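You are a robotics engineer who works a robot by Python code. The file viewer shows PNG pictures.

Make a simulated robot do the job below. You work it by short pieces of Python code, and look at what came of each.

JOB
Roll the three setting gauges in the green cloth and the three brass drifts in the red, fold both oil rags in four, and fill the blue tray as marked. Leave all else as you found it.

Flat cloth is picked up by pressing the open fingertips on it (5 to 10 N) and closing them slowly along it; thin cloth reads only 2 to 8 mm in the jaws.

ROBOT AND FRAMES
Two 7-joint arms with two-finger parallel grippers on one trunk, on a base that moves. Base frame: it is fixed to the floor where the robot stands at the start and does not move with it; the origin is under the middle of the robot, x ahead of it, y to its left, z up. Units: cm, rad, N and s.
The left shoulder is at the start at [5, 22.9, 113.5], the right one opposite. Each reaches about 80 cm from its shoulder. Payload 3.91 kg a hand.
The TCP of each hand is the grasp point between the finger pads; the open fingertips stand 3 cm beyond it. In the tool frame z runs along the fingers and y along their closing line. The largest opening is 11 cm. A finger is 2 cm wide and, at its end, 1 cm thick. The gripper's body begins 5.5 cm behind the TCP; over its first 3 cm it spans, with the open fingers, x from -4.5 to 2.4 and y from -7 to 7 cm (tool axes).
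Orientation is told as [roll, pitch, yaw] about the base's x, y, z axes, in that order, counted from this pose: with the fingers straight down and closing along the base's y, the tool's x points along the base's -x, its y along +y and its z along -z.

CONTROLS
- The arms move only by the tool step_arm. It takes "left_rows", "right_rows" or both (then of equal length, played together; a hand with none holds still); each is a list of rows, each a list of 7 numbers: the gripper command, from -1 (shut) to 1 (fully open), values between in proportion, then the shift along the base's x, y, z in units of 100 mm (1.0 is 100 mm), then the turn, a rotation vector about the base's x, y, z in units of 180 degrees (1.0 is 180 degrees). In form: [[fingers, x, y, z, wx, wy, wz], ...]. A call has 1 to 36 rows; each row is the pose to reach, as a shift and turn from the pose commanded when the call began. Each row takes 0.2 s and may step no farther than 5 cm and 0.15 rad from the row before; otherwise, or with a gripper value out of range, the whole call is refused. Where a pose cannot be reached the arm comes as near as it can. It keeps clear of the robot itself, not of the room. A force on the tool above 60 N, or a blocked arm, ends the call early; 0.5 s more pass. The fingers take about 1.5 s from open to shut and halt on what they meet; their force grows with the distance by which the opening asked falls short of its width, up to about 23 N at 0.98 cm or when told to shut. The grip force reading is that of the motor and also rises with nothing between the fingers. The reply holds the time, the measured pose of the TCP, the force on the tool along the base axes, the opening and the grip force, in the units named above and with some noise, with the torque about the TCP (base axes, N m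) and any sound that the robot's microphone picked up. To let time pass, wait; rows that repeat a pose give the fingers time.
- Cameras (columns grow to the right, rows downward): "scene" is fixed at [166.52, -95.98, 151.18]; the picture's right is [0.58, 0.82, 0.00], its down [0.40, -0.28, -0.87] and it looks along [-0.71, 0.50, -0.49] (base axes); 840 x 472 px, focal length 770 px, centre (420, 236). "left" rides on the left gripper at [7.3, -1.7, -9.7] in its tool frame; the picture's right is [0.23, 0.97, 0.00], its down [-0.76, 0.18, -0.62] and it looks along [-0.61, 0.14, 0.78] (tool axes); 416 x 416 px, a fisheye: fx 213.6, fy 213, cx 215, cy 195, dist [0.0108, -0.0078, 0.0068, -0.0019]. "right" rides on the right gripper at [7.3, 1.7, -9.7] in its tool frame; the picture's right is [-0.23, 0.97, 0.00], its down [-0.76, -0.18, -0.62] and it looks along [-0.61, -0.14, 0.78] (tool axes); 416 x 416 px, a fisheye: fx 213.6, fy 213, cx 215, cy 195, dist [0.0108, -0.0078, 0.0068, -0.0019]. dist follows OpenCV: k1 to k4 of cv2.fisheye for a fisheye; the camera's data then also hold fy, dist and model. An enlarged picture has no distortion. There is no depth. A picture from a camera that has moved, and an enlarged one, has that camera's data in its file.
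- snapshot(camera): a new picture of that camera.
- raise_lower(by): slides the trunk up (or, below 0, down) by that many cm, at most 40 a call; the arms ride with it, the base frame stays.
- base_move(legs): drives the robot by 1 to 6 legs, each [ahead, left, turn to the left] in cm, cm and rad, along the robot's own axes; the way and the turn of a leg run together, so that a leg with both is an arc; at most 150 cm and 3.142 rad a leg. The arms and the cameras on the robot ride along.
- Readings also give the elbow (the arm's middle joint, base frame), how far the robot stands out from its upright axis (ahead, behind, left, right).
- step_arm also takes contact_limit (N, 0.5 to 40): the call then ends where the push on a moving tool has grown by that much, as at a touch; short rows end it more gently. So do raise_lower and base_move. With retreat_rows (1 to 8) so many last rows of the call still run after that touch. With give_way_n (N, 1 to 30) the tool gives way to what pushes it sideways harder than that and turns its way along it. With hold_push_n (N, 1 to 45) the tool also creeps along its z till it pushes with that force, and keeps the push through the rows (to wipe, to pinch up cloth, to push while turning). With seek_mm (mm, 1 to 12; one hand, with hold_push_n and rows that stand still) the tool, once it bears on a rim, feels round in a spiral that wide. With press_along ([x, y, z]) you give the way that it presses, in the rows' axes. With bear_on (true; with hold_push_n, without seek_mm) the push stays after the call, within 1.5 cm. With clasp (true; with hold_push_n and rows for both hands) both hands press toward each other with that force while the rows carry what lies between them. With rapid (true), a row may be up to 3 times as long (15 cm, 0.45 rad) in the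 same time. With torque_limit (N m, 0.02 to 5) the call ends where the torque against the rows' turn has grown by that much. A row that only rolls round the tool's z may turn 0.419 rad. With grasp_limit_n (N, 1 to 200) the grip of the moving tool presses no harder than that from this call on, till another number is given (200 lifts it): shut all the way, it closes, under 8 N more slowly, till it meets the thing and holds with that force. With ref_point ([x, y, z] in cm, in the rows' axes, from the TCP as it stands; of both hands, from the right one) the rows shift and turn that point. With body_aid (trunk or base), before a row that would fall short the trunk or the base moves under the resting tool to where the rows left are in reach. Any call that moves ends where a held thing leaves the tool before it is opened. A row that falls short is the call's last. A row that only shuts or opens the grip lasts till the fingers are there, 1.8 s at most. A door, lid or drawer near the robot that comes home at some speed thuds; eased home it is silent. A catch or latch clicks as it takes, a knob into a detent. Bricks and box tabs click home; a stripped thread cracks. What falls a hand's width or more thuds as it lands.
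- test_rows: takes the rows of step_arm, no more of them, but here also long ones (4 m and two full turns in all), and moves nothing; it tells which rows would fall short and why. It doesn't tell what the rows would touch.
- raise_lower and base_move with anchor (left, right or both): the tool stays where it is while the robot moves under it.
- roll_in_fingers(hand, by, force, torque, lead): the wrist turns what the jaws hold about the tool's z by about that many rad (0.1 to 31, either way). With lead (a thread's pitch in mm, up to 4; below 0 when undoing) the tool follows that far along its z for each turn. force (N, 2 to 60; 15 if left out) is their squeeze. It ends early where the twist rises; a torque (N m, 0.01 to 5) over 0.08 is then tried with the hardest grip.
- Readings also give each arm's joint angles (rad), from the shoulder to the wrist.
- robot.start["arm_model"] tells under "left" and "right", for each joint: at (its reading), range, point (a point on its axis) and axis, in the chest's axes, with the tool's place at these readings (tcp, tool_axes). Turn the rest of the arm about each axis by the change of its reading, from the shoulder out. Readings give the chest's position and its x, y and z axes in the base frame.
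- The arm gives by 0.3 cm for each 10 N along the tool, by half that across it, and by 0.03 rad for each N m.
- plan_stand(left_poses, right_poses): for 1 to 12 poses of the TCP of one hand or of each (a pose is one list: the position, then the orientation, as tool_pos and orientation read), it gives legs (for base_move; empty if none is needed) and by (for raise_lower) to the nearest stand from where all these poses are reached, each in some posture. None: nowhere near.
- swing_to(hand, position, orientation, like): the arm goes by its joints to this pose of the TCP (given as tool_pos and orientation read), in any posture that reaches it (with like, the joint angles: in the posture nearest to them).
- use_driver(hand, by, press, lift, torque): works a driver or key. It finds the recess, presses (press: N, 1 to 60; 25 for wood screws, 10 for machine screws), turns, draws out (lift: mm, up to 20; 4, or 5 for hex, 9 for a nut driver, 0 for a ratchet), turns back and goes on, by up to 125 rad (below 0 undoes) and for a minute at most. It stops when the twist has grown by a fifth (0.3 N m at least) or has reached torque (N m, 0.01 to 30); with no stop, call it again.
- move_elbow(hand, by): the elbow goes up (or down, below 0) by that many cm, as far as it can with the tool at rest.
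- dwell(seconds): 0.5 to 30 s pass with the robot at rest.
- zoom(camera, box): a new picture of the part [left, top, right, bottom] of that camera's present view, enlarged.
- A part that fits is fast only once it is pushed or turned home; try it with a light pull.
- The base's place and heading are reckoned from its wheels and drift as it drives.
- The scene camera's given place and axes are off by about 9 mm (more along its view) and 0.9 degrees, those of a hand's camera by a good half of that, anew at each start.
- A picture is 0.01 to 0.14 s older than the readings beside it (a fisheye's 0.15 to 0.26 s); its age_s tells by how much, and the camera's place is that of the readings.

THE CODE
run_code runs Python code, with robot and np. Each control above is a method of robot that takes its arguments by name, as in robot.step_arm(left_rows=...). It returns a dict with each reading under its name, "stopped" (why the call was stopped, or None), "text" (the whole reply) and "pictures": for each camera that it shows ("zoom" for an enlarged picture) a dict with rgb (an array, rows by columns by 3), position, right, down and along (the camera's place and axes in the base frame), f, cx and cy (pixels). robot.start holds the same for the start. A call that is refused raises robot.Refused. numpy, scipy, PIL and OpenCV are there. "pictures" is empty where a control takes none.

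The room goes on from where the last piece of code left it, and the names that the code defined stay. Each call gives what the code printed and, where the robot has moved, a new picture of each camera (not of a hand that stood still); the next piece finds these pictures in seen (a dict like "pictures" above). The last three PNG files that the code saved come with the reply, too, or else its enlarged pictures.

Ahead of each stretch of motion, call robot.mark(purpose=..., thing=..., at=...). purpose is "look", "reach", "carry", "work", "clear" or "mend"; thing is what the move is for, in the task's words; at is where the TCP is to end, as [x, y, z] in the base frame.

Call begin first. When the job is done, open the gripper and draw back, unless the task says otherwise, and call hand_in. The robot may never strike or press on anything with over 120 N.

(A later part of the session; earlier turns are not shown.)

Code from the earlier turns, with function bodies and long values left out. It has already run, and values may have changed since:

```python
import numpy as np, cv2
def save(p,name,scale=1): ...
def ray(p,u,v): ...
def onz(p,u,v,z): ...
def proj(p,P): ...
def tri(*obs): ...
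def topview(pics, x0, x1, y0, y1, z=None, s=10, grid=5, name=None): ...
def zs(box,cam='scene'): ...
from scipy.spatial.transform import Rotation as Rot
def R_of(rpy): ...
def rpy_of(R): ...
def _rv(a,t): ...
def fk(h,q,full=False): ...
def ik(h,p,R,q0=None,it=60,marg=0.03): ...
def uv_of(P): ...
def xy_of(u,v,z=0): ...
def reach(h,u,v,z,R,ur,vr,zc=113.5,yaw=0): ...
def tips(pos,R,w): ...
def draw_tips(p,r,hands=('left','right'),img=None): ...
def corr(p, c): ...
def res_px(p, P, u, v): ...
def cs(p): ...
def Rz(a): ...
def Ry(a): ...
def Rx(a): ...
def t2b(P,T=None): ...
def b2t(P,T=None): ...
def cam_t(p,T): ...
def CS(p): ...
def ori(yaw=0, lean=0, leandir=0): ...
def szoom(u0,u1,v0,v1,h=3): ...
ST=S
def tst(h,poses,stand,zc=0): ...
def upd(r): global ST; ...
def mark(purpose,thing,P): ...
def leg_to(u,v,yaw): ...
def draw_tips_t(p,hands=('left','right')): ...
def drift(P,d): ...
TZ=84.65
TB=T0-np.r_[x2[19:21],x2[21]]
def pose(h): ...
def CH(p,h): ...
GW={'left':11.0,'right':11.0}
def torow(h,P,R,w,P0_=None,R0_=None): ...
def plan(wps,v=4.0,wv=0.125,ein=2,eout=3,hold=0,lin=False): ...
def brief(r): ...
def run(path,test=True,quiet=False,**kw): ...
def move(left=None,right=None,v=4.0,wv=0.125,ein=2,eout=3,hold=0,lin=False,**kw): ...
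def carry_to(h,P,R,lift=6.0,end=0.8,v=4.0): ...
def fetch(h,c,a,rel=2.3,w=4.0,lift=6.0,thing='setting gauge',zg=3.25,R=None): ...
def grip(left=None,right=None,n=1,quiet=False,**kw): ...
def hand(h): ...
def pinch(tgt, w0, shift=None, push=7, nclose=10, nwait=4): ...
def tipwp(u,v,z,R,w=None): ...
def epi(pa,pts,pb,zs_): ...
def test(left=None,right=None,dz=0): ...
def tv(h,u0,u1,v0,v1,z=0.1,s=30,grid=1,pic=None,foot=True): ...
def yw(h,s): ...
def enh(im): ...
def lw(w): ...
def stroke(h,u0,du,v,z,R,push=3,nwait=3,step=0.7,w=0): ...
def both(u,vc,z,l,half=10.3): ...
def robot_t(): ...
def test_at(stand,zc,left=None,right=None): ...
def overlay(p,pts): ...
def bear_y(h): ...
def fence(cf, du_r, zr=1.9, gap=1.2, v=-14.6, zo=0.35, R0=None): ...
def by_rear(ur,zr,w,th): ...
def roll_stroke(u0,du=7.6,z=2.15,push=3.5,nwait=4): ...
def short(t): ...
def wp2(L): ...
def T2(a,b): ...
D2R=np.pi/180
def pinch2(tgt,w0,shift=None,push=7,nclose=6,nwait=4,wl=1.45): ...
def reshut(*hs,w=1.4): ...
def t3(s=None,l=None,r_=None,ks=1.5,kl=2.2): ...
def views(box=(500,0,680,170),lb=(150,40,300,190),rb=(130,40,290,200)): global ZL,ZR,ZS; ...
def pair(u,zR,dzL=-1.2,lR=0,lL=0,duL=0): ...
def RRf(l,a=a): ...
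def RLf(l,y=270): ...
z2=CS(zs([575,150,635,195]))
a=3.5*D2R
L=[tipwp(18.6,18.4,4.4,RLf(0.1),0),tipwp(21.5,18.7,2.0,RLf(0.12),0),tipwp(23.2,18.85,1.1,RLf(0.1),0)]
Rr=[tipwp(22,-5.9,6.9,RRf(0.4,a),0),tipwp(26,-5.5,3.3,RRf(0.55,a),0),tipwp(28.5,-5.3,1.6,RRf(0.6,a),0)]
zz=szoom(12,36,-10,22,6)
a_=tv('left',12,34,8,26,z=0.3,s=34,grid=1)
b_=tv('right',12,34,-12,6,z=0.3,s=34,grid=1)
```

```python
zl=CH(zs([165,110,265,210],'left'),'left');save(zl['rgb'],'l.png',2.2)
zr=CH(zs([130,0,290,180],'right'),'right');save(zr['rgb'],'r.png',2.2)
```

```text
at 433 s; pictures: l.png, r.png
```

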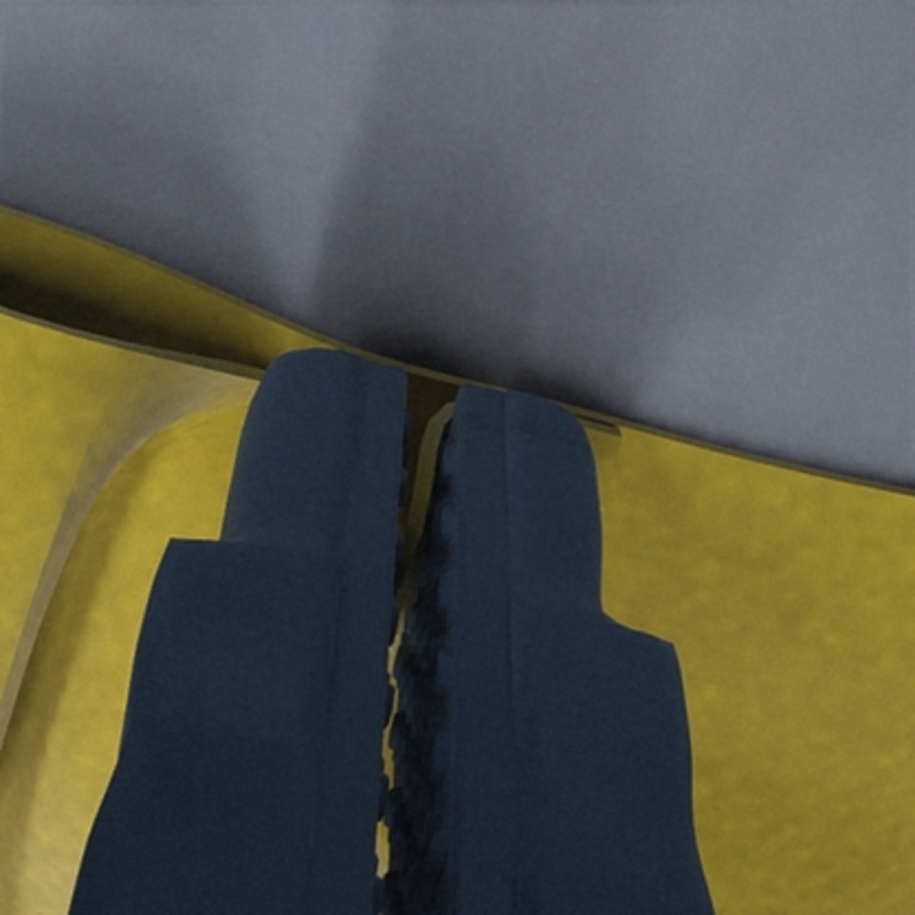

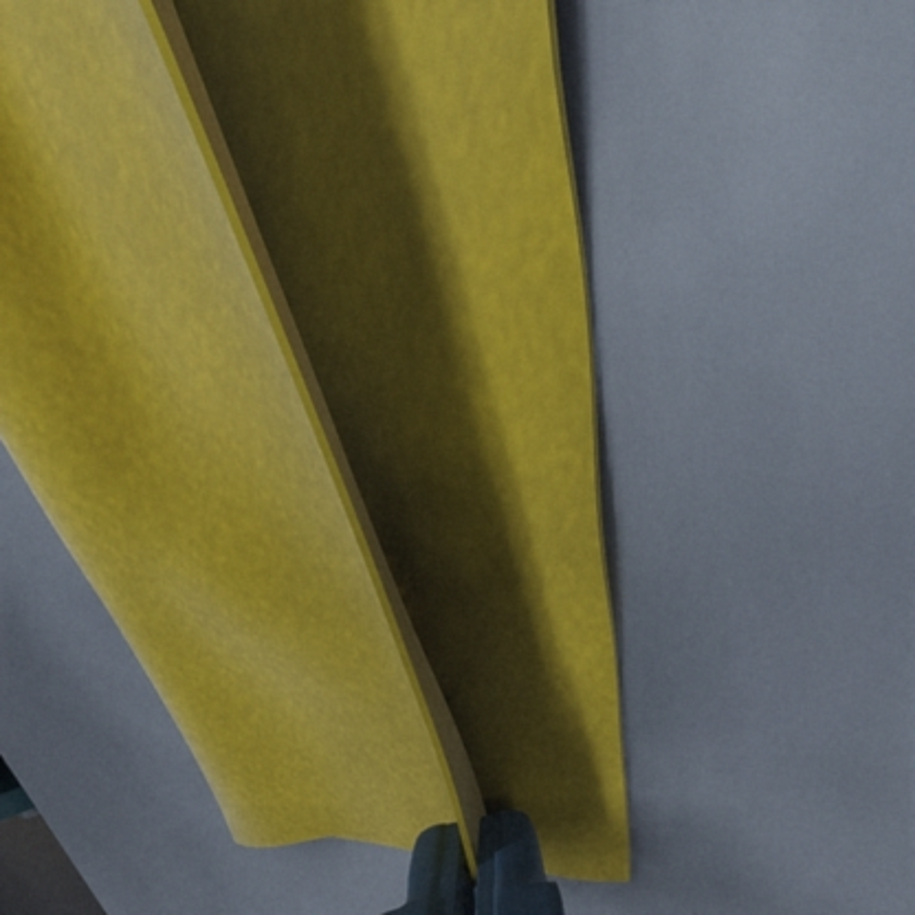

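```python
RL0=RLf(0.03)
rows=[torow('left',*tipwp(23.2,18.85,0.8,RL0,0))]*4
for w in np.linspace(0.3,5.0,8)[1:]:
    rows.append(torow('left',*tipwp(23.2+(w-0.3)/2,18.85+0.03*w,0.8,RL0,w)))
rows+=[rows[-1]]
r=upd(robot.step_arm(left_rows=rows,hold_push_n=4));GW['left']=5.0;brief(r);print(bear_y('left'))
a_=tv('left',12,34,8,26,z=0.3,s=34,grid=1);b_=tv('right',12,34,-12,6,z=0.3,s=34,grid=1)
save(np.hstack([a_,b_]),'t.png')
zl=CH(zs([125,90,305,230],'left'),'left');save(zl['rgb'],'l.png',2.2)
```

```text
stopped: None t 435.8
  left [25.64 19.05 88.38] rpy [-0.03 -0.   -1.56] w 5.0 gf 0.1 F [-0.1, -0.1, 0.3] elb z 106.9
  right [30.15 -5.17 88.72] rpy [-0.59  0.   -1.51] w 0.19 gf 22.7 F [0.7, 0.6, -0.1] elb z 116.6
  | left joints allow a turn about the tool's z of: [5.76, -0.698]
(np.float64(10.84402689423385), np.float64(2.0993048175843803))
at 436 s; pictures: scene, left, t.png, l.png
```

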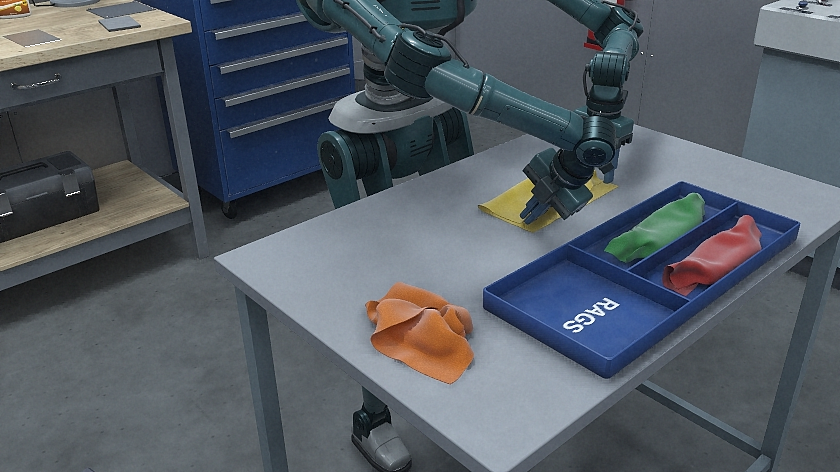

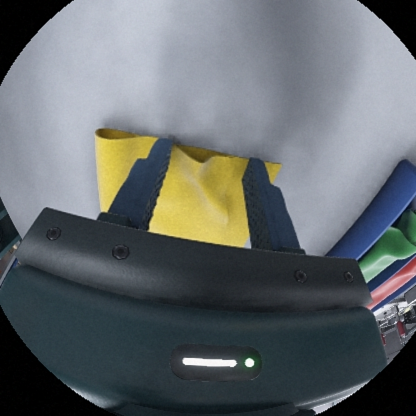

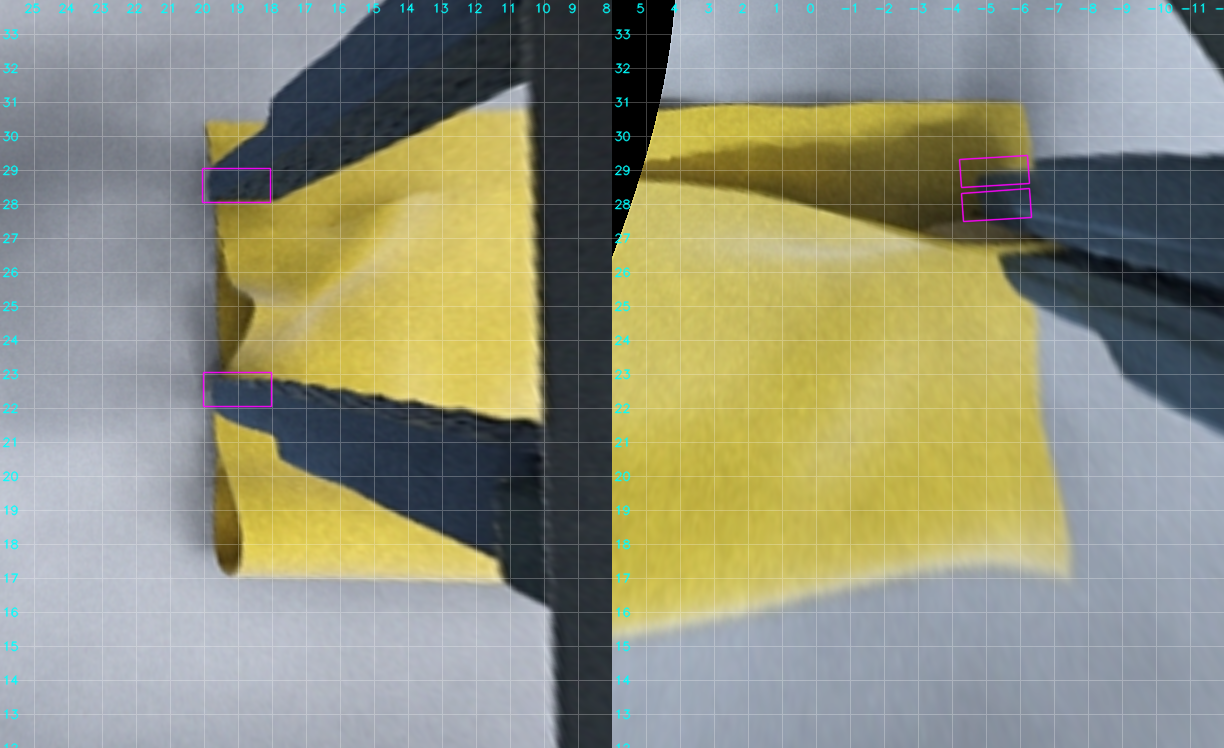

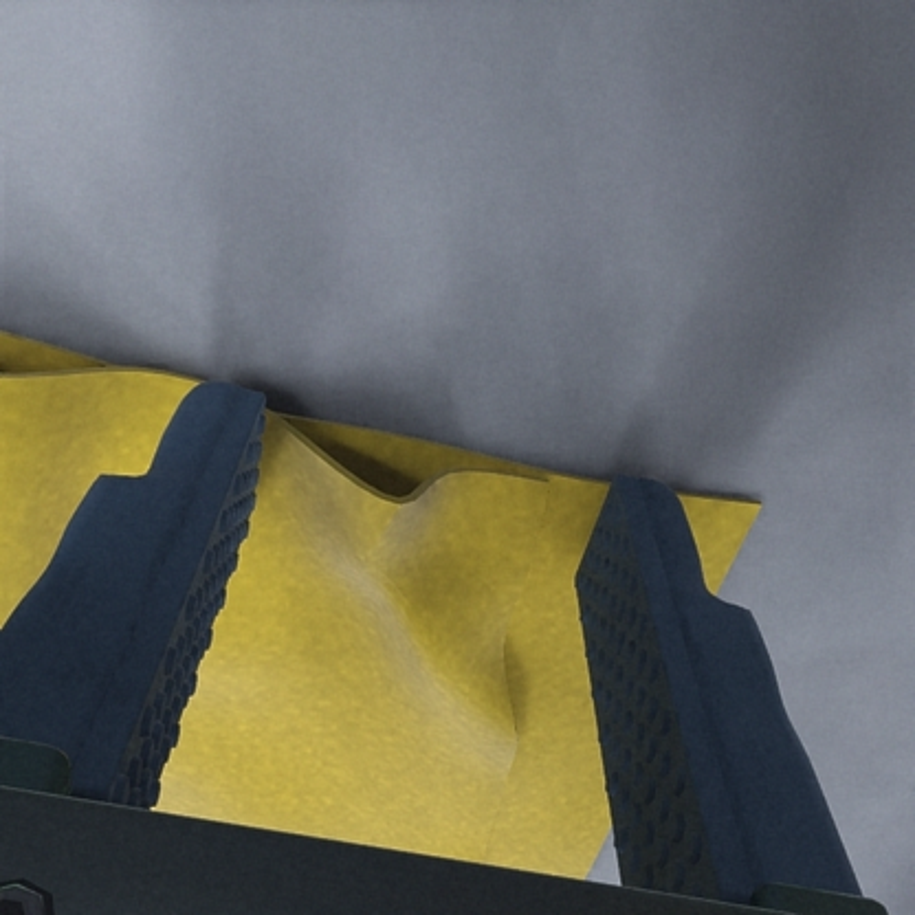

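```python
mark('clear','yellow oil rag, folded in half',tipwp(33,-6,7,RRf(0.2,a))[0])
Rr=[tipwp(28.7,-5.3,1.9,RRf(0.6,a),1.5),tipwp(32.0,-5.1,2.2,RRf(0.5,a),1.5),tipwp(32.5,-6.5,7,RRf(0.2,a),1.5)]
L=[tipwp(25.55,19.05,1.2,RL0,5),tipwp(25.4,19.05,2.5,RL0,5),tipwp(25,19,3.5,RLf(0),5)]
r=move(left=L,right=Rr,v=[0.3,1.2,1.8],hold=1)
zz=szoom(12,36,-10,22,4);save(zz['rgb'],'z.png',1.5)
a_=tv('left',12,34,8,26,z=0.4,s=34,grid=1);b_=tv('right',12,34,-12,6,z=0.4,s=34,grid=1)
save(np.hstack([a_,b_]),'t.png')
```

```text
stopped: None t 438.3
  left [25.02 18.98 91.14] rpy [-0.01  0.   -1.57] w 5.0 gf 0.0 F [0.0, 0.2, -0.1] elb z 107.7
  right [33.1  -6.47 94.52] rpy [-0.2  -0.   -1.51] w 1.49 gf 0.1 F [0.3, 0.2, -0.2] elb z 122.3
  | left joints allow a turn about the tool's z of: [5.76, -0.524]
  | right joints allow a turn about the tool's z of: [3.84, -2.269]
at 438 s; pictures: scene, right, left, z.png, t.png
```

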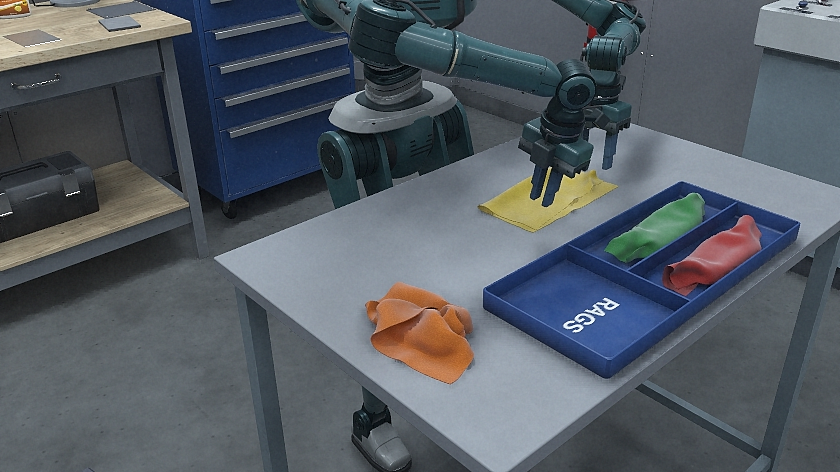

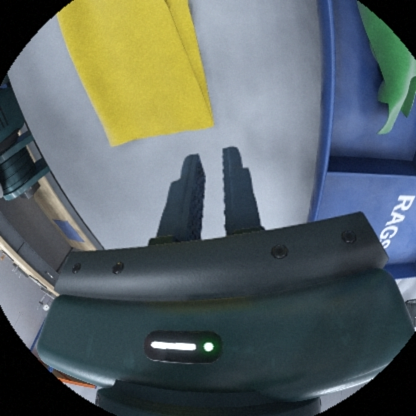

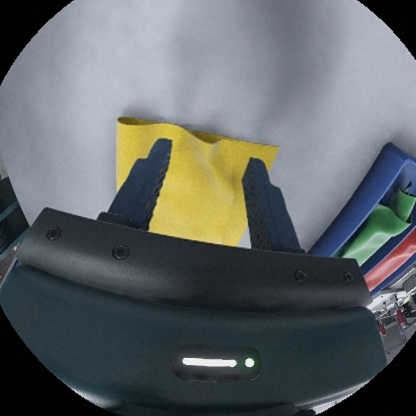

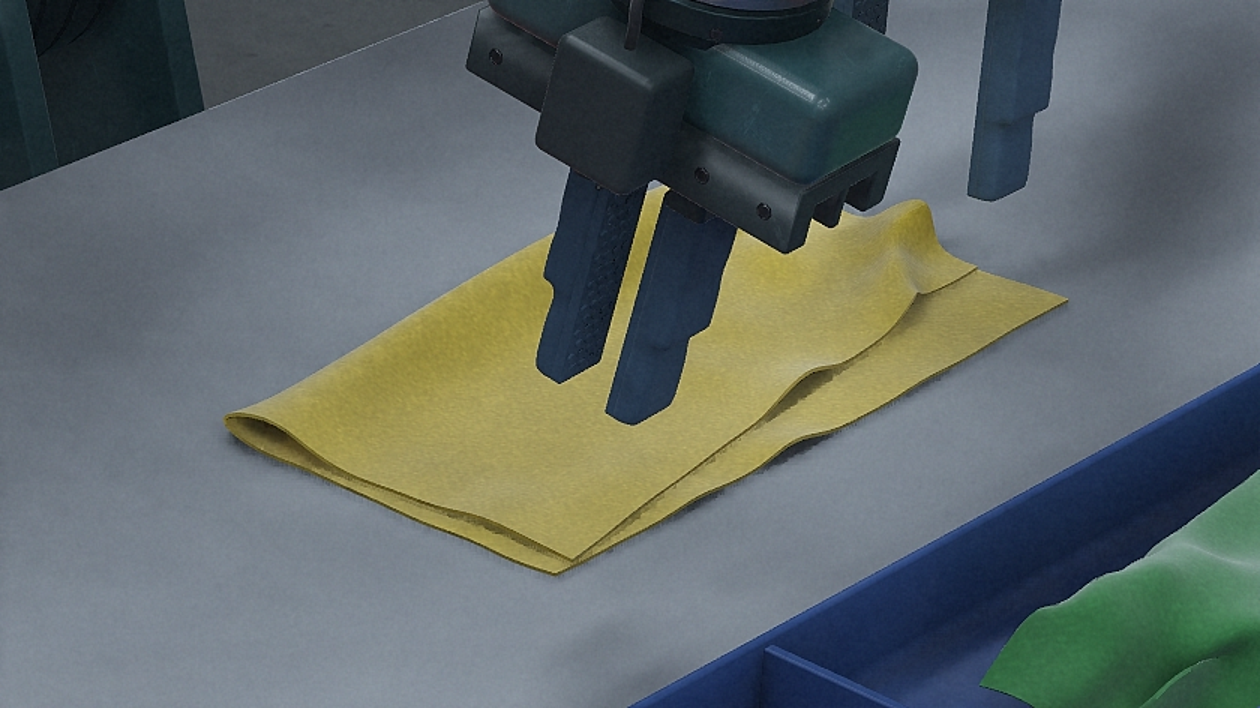

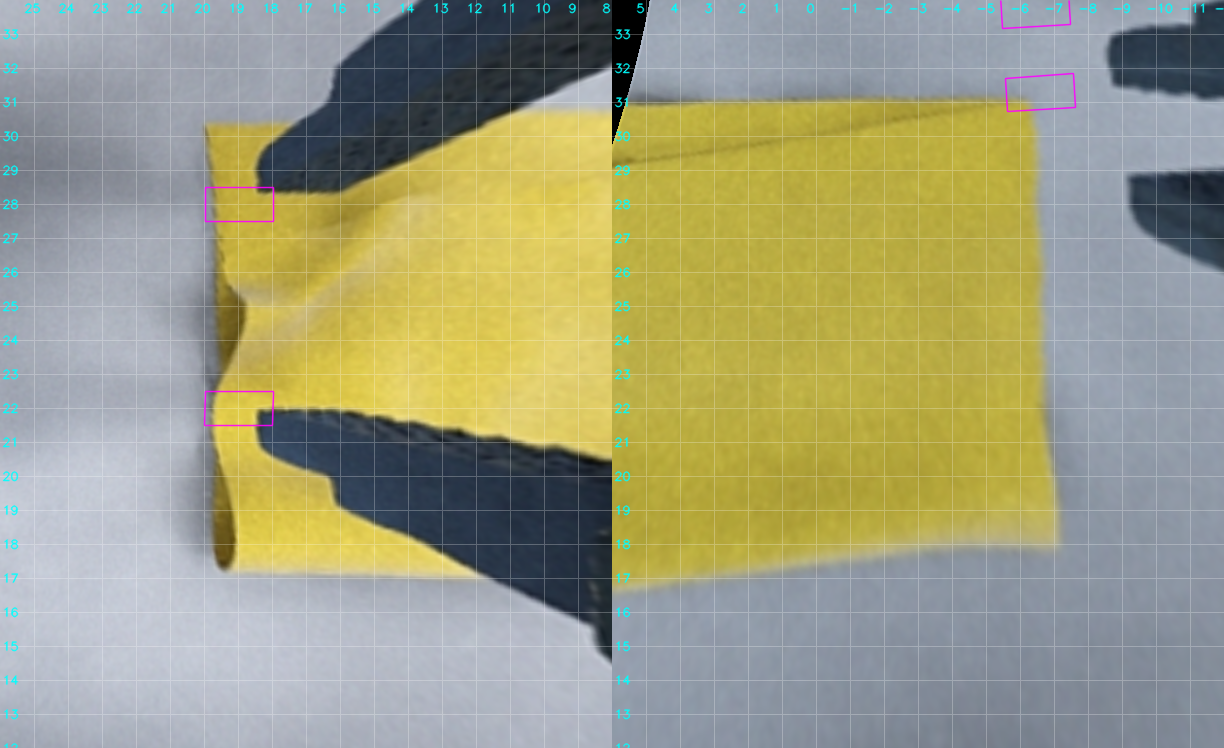

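```python
RL0=RLf(0)
mark('work','yellow oil rag: smooth the top corner forward',tipwp(29.5,19,0.5,RL0)[0])
r=move(left=[tipwp(26.2,18.9,2.8,RL0,1.0),tipwp(26.5,18.8,1.9,RL0,0),tipwp(26.5,18.8,0.75,RL0,0)],v=0.7,quiet=True)
r=stroke('left',26.5,3.0,18.85,0.65,RL0,push=2.5,nwait=5,step=0.5)
zz=szoom(14,34,6,24,3);save(zz['rgb'],'z.png',1.5)
a_=tv('left',12,34,8,26,z=0.4,s=34,grid=1);b_=tv('right',12,34,-12,6,z=0.4,s=34,grid=1)
save(np.hstack([a_,b_]),'t.png')
```

```text
stopped: None t 442.8
  left [29.45 18.89 87.97] rpy [ 0.   -0.   -1.58] w 0.0 gf 7.1 F [-0.5, -0.2, 2.4] elb z 107.09
  right [33.11 -6.49 94.53] rpy [-0.2  -0.   -1.51] w 1.49 gf 0.0 F [0.2, 0.2, -0.2] elb z 122.3
  | left joints allow a turn about the tool's z of: [5.76, -0.873]
[-0.02, 0.06, -0.01]
at 443 s; pictures: scene, left, z.png, t.png
```

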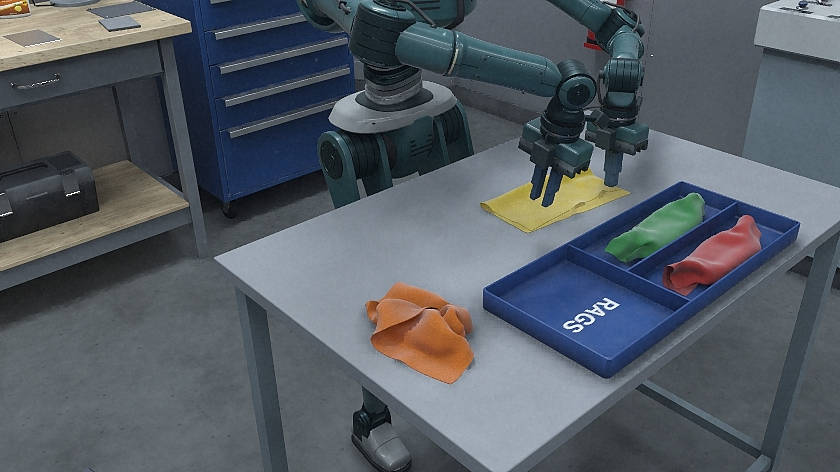

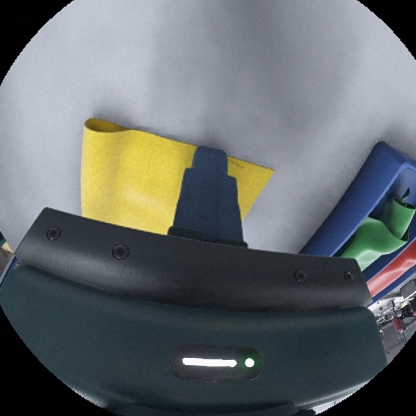

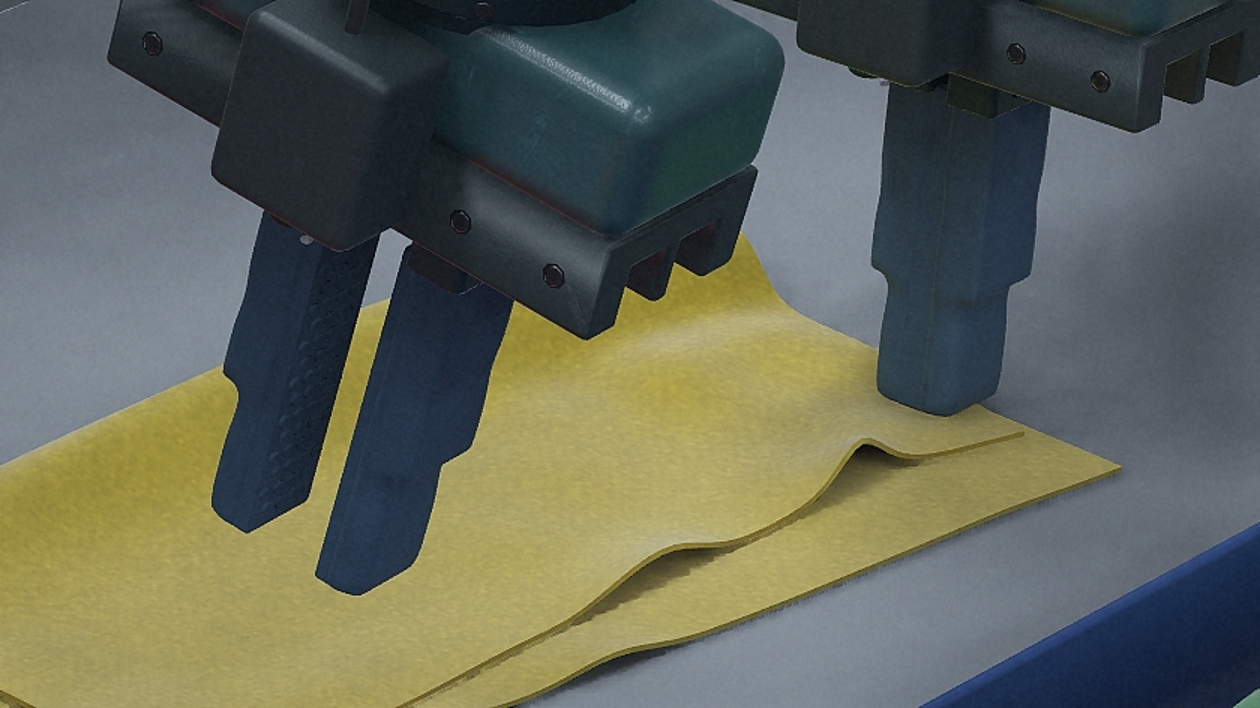

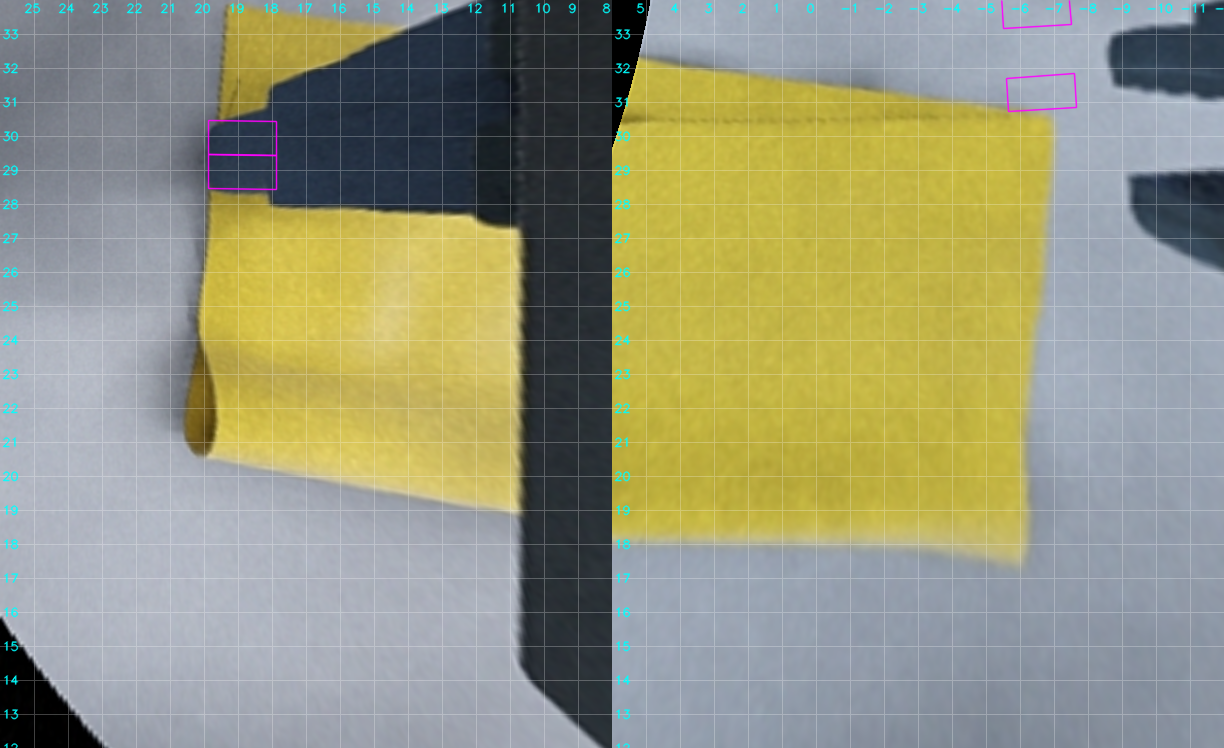

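```python
for nm,px,z_ in [('E1',(1122,467),0.1),('B',(1025,433),0.35),('bump foot L',(910,458),0.35),('bump foot R',(790,520),0.35),('bump2 foot',(725,547),0.35)]:
    print(nm,onz(zz,px[0]/1.5,px[1]/1.5,TZ+z_)[:2])
for z_ in (0.8,1.1,1.4): print('crest',z_,onz(zz,863/1.5,441/1.5,TZ+z_)[:2])
```

```text
E1 [33.9  19.72]
B [31.77 19.16]
bump foot L [30.8  16.37]
bump foot R [30.84 12.12]
bump2 foot [30.68 10.12]
crest 0.8 [30.14 15.53]
crest 1.1 [30.48 15.01]
crest 1.4 [30.83 14.49]
at 443 s; pictures: none, as the robot has not moved
```

```python
RZ=ori(-187*D2R)
mark('reach','middle of the half-folded yellow oil rag',tipwp(24.85,6.3,0.4,RZ)[0])
L=[tipwp(29.5,19.3,4,RLf(0),0),tipwp(28,26,10,ori(240*D2R),1.5),tipwp(26,31,14,ori(200*D2R),3)]
Rr=[tipwp(32,-5.5,8,ori(-105*D2R,0.15),2.5),tipwp(27.5,1.5,7.5,ori(-150*D2R),5.5),tipwp(24.85,6.3,5,RZ,7.5)]
r=move(left=L,right=Rr,v=2.5,hold=1)
zz=szoom(14,36,-10,22,3);save(zz['rgb'],'z.png',1.5)
save(tv('right',14,38,-12,24,z=0.4,s=28,grid=1),'t.png')
```

```text
stopped: None t 447.0
  left [ 26.05  30.96 101.63] rpy [ 0.    0.   -2.79] w 2.81 gf 0.1 F [-0.2, 0.2, 0.2] elb z 116.3
  right [24.88  6.35 92.64] rpy [-0.    0.    3.01] w 7.56 gf 0.1 F [0.3, 0.6, -0.2] elb z 123.0
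  | left joints allow a turn about the tool's z of: [4.189, -1.745]
  | right joints allow a turn about the tool's z of: [1.396, -4.538]
at 447 s; pictures: scene, right, left, z.png, t.png
```

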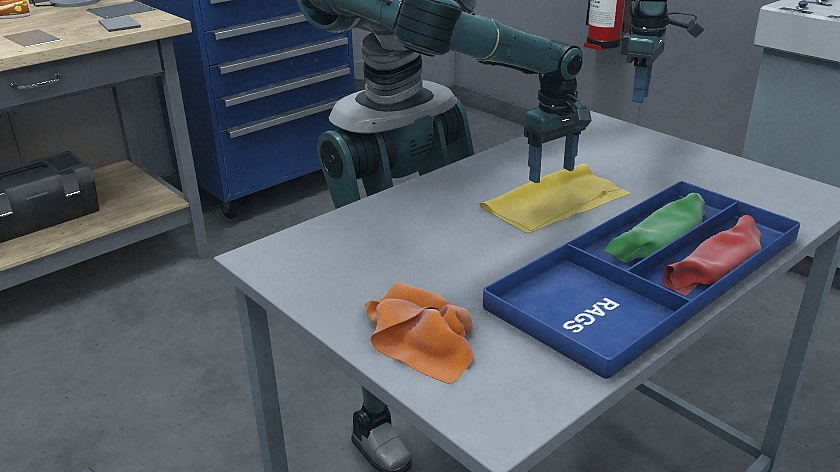

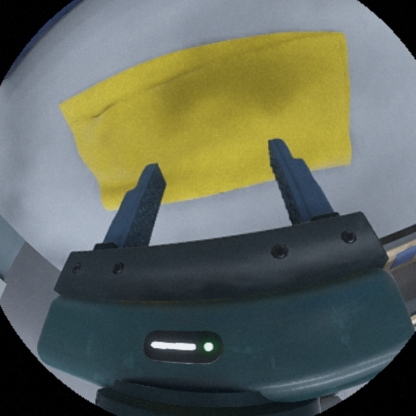

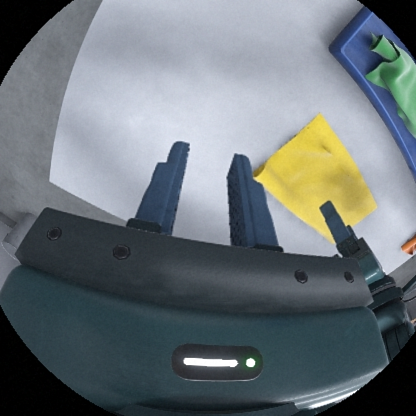

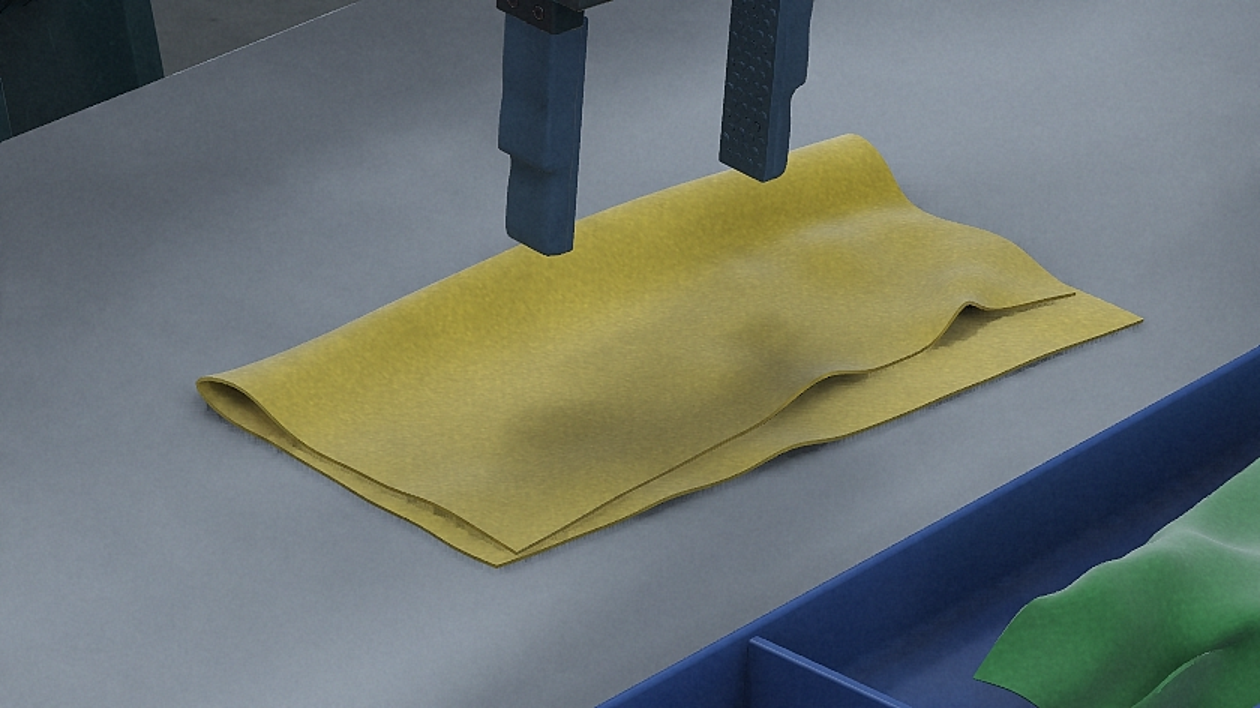

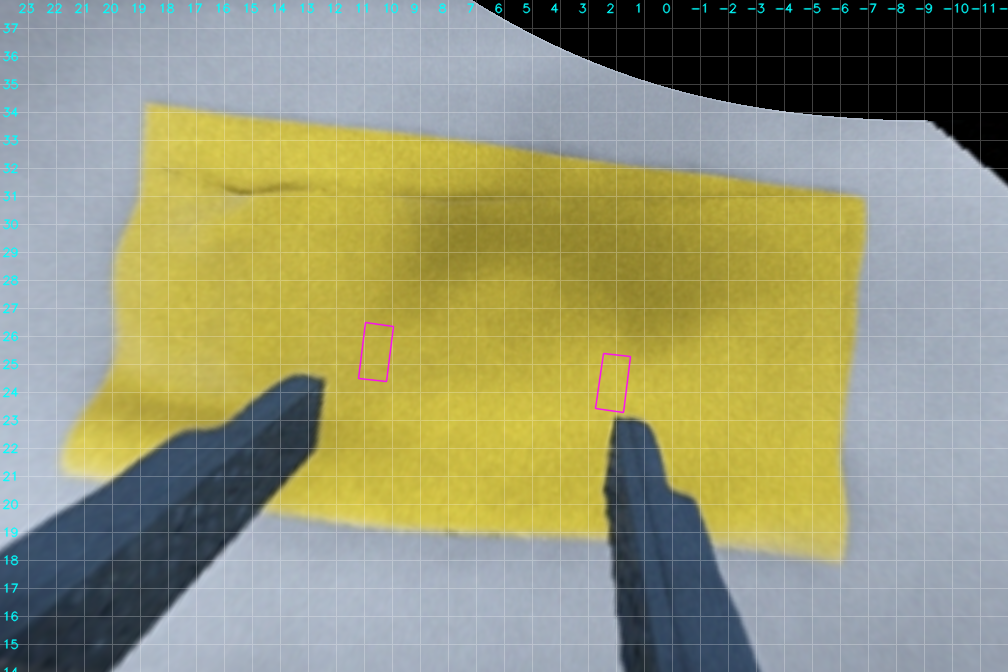

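```python
r=move(right=[tipwp(25.7,6.85,0.9,RZ,7.5)],v=1.6,quiet=True)
F0=np.array(ST['right_wrist_force']);T0_=np.array(ST['right_ft_torque']);print(F0,T0_)
r=upd(robot.step_arm(right_rows=[torow('right',*tipwp(25.7,6.85,0.8,RZ,7.5))]*7,hold_push_n=8));brief(r)
print(ST['right_ft_torque'],bear_y('right'))
zz=szoom(14,36,-10,22,3);save(zz['rgb'],'z.png',1.5)
```

```text
[ 0.3  0.6 -0.5] [-0.08  0.04  0.  ]
stopped: None t 450.2
  left [ 26.01  30.98 101.61] rpy [ 0.    0.   -2.79] w 2.81 gf 0.0 F [0.1, 0.4, 0.0] elb z 116.3
  right [25.73  7.03 87.93] rpy [0.   0.   3.02] w 7.45 gf 0.0 F [0.5, 1.7, 6.7] elb z 119.91
  | right joints allow a turn about the tool's z of: [1.396, -4.538]
[-0.3, 0.0, 0.01] (np.float64(-5.189860403489245), np.float64(-0.7487052202874432))
at 450 s; pictures: scene, right, z.png
```

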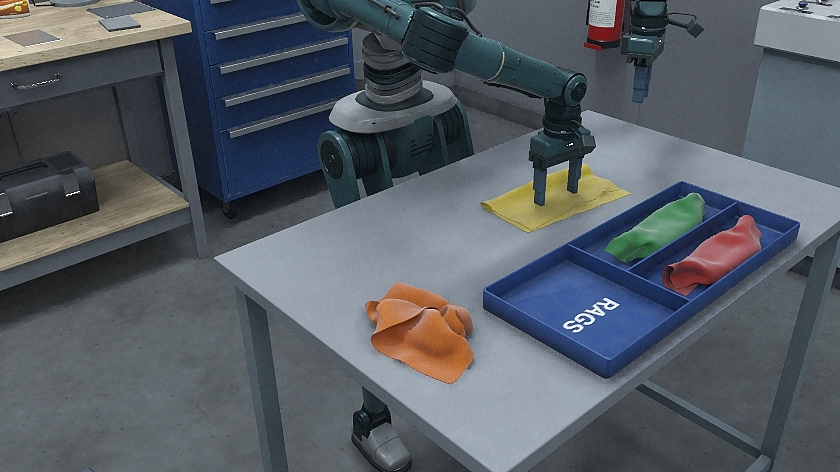

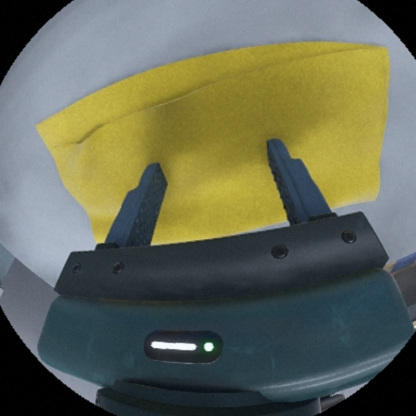

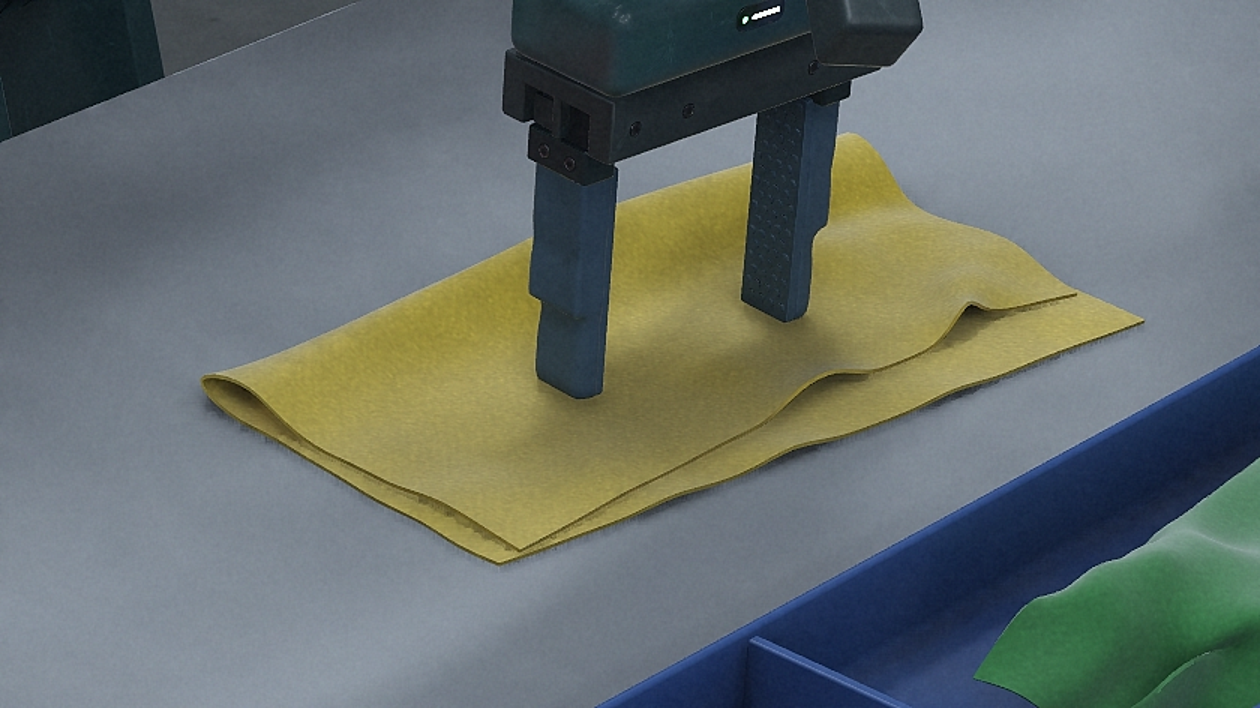

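```python
def share(h,F0,T0):
    A=Rz(-TB[2]);F=A@(np.array(ST[h+'_wrist_force'])-F0);T=A@(np.array(ST[h+'_ft_torque'])-T0)*100
    return 'Fz %.1f  du %.1f  dv %.1f'%(F[2],(-T[1]-3*F[0])/F[2],(T[0]-3*F[1])/F[2])
print(share('right',F0,T0_))
P,R=pose('right')
def tiltrow(h,ang,heading,w,shift=(0,0,0)):
    P,R=pose(h);ax=np.array([-np.sin(heading),np.cos(heading),0]);Q=Rot.from_rotvec(ax*ang).as_matrix();tp=P+3*R[:,2]
    return torow(h,tp+np.array(shift)-3*(Q@R)[:,2],Q@R,w)
r=upd(robot.step_arm(right_rows=[tiltrow('right',0.01,83*D2R,7.5)]*5,hold_push_n=8));brief(r)
print(share('right',F0,T0_))
```

```text
Fz 7.2  du 0.1  dv -3.5
stopped: None t 451.4
  left [ 25.96  30.99 101.63] rpy [ 0.    0.   -2.79] w 2.81 gf 0.0 F [0.0, 0.4, 0.0] elb z 116.3
  right [25.76  7.03 87.9 ] rpy [ 0.01 -0.    3.02] w 7.48 gf 0.0 F [-0.9, 1.3, 7.6] elb z 119.91
  | right joints allow a turn about the tool's z of: [1.396, -4.538]
Fz 8.1  du 0.4  dv -1.4
at 451 s; pictures: scene
```

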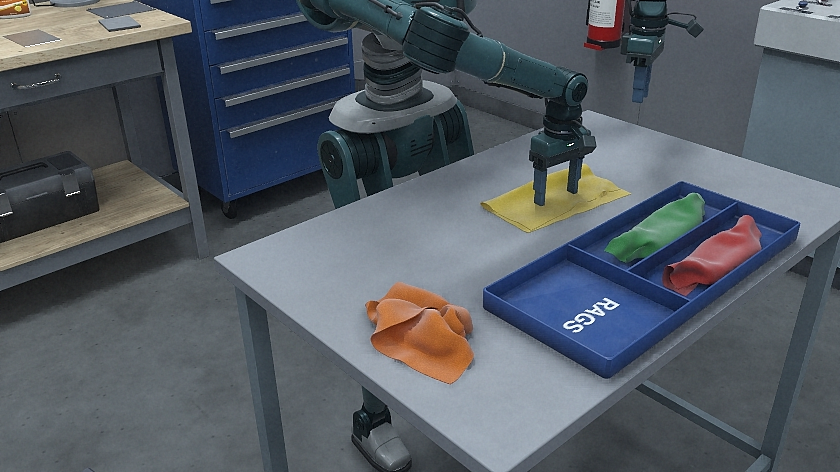

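```python
mark('work','yellow oil rag: pinch up the second fold',pose('right')[0])
rows=[tiltrow('right',0.005,83*D2R,7.5)]*2+[tiltrow('right',0.005,83*D2R,w) for w in (6.7,5.9,5.1,4.3)]
r=upd(robot.step_arm(right_rows=rows,hold_push_n=8));GW['right']=4.3;brief(r);print(share('right',F0,T0_))
zz=szoom(14,36,-10,22,3);save(zz['rgb'],'z.png',1.5)
save(tv('right',14,38,-12,24,z=0.4,s=28,grid=1),'t.png')
```

```text
stopped: None t 458.2
  left [ 25.96  30.97 101.64] rpy [ 0.    0.   -2.79] w 2.81 gf 0.0 F [0.0, 0.4, -0.2] elb z 116.3
  right [25.78  7.03 87.89] rpy [0.01 0.   3.02] w 4.32 gf 1.3 F [0.1, 0.6, 8.6] elb z 119.91
  | right joints allow a turn about the tool's z of: [1.396, -4.538]
Fz 9.1  du 0.4  dv -0.1
at 458 s; pictures: scene, right, z.png, t.png
```

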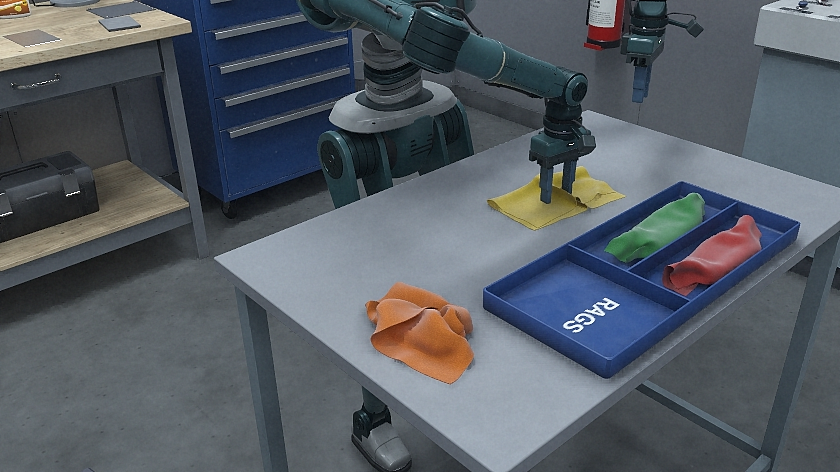

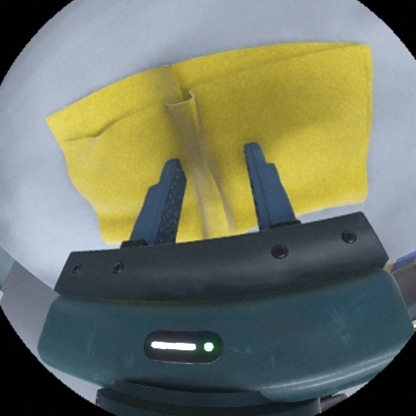

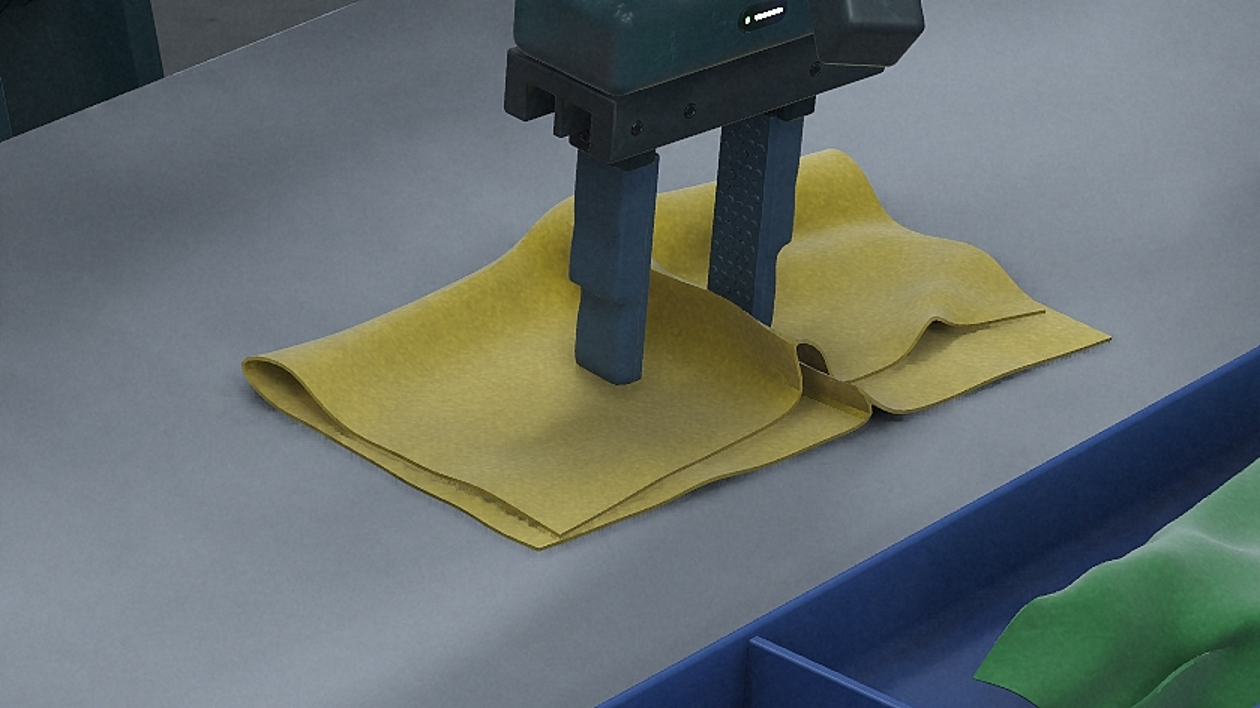

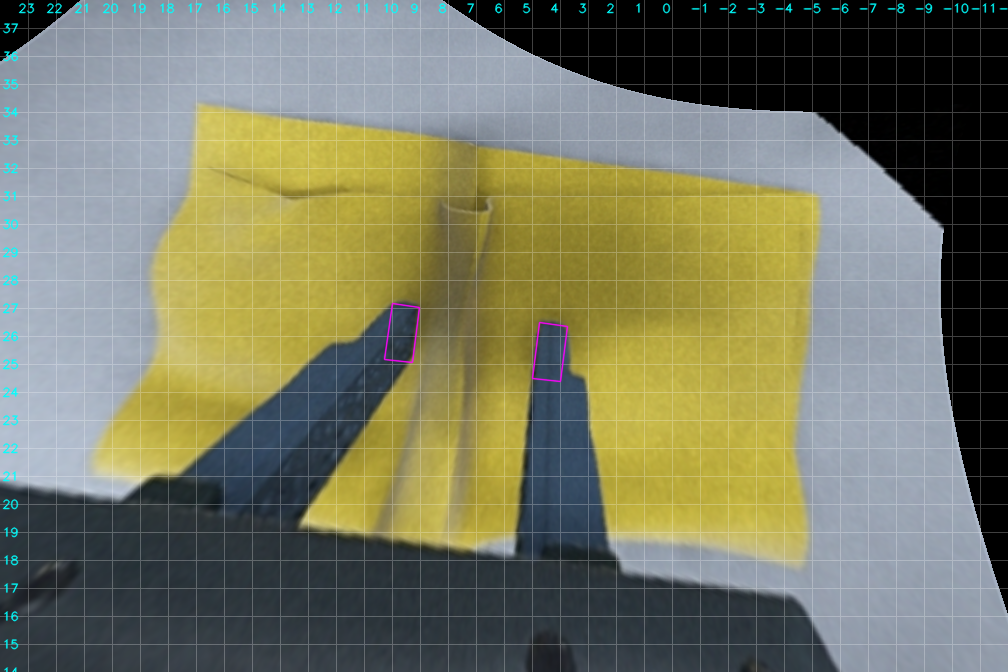

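```python
rows=[[w/5.5-1,0,0,0,0,0,0] for w in (3.4,2.5,1.7,0,0)]
r=upd(robot.step_arm(right_rows=rows,hold_push_n=7));GW['right']=0;brief(r)
if ST['right_finger_force']<15:
    r=upd(robot.step_arm(right_rows=[[-1,0,0,0,0,0,0]]*2,grasp_limit_n=20));brief(r)
zz=szoom(14,36,-10,22,3);save(zz['rgb'],'z.png',1.5)
save(tv('right',14,38,-12,24,z=0.4,s=28,grid=1),'t.png')
```

```text
stopped: None t 464.9
  left [ 25.97  30.97 101.63] rpy [ 0.    0.   -2.79] w 2.81 gf 0.0 F [-0.3, 0.3, -0.2] elb z 116.3
  right [25.73  7.05 87.9 ] rpy [0.01 0.   3.01] w 0.35 gf 8.1 F [0.6, 0.5, 6.0] elb z 119.89
  | right joints allow a turn about the tool's z of: [1.396, -4.538]
stopped: None t 465.4
  left [ 25.98  30.98 101.63] rpy [ 0.    0.   -2.79] w 2.81 gf 0.1 F [-0.2, 0.3, -0.2] elb z 116.3
  right [25.74  7.07 87.9 ] rpy [0.02 0.   3.01] w 0.32 gf 23.2 F [0.3, 0.3, 6.0] elb z 119.88
  | right joints allow a turn about the tool's z of: [1.396, -4.538]
at 465 s; pictures: scene, right, z.png, t.png
```

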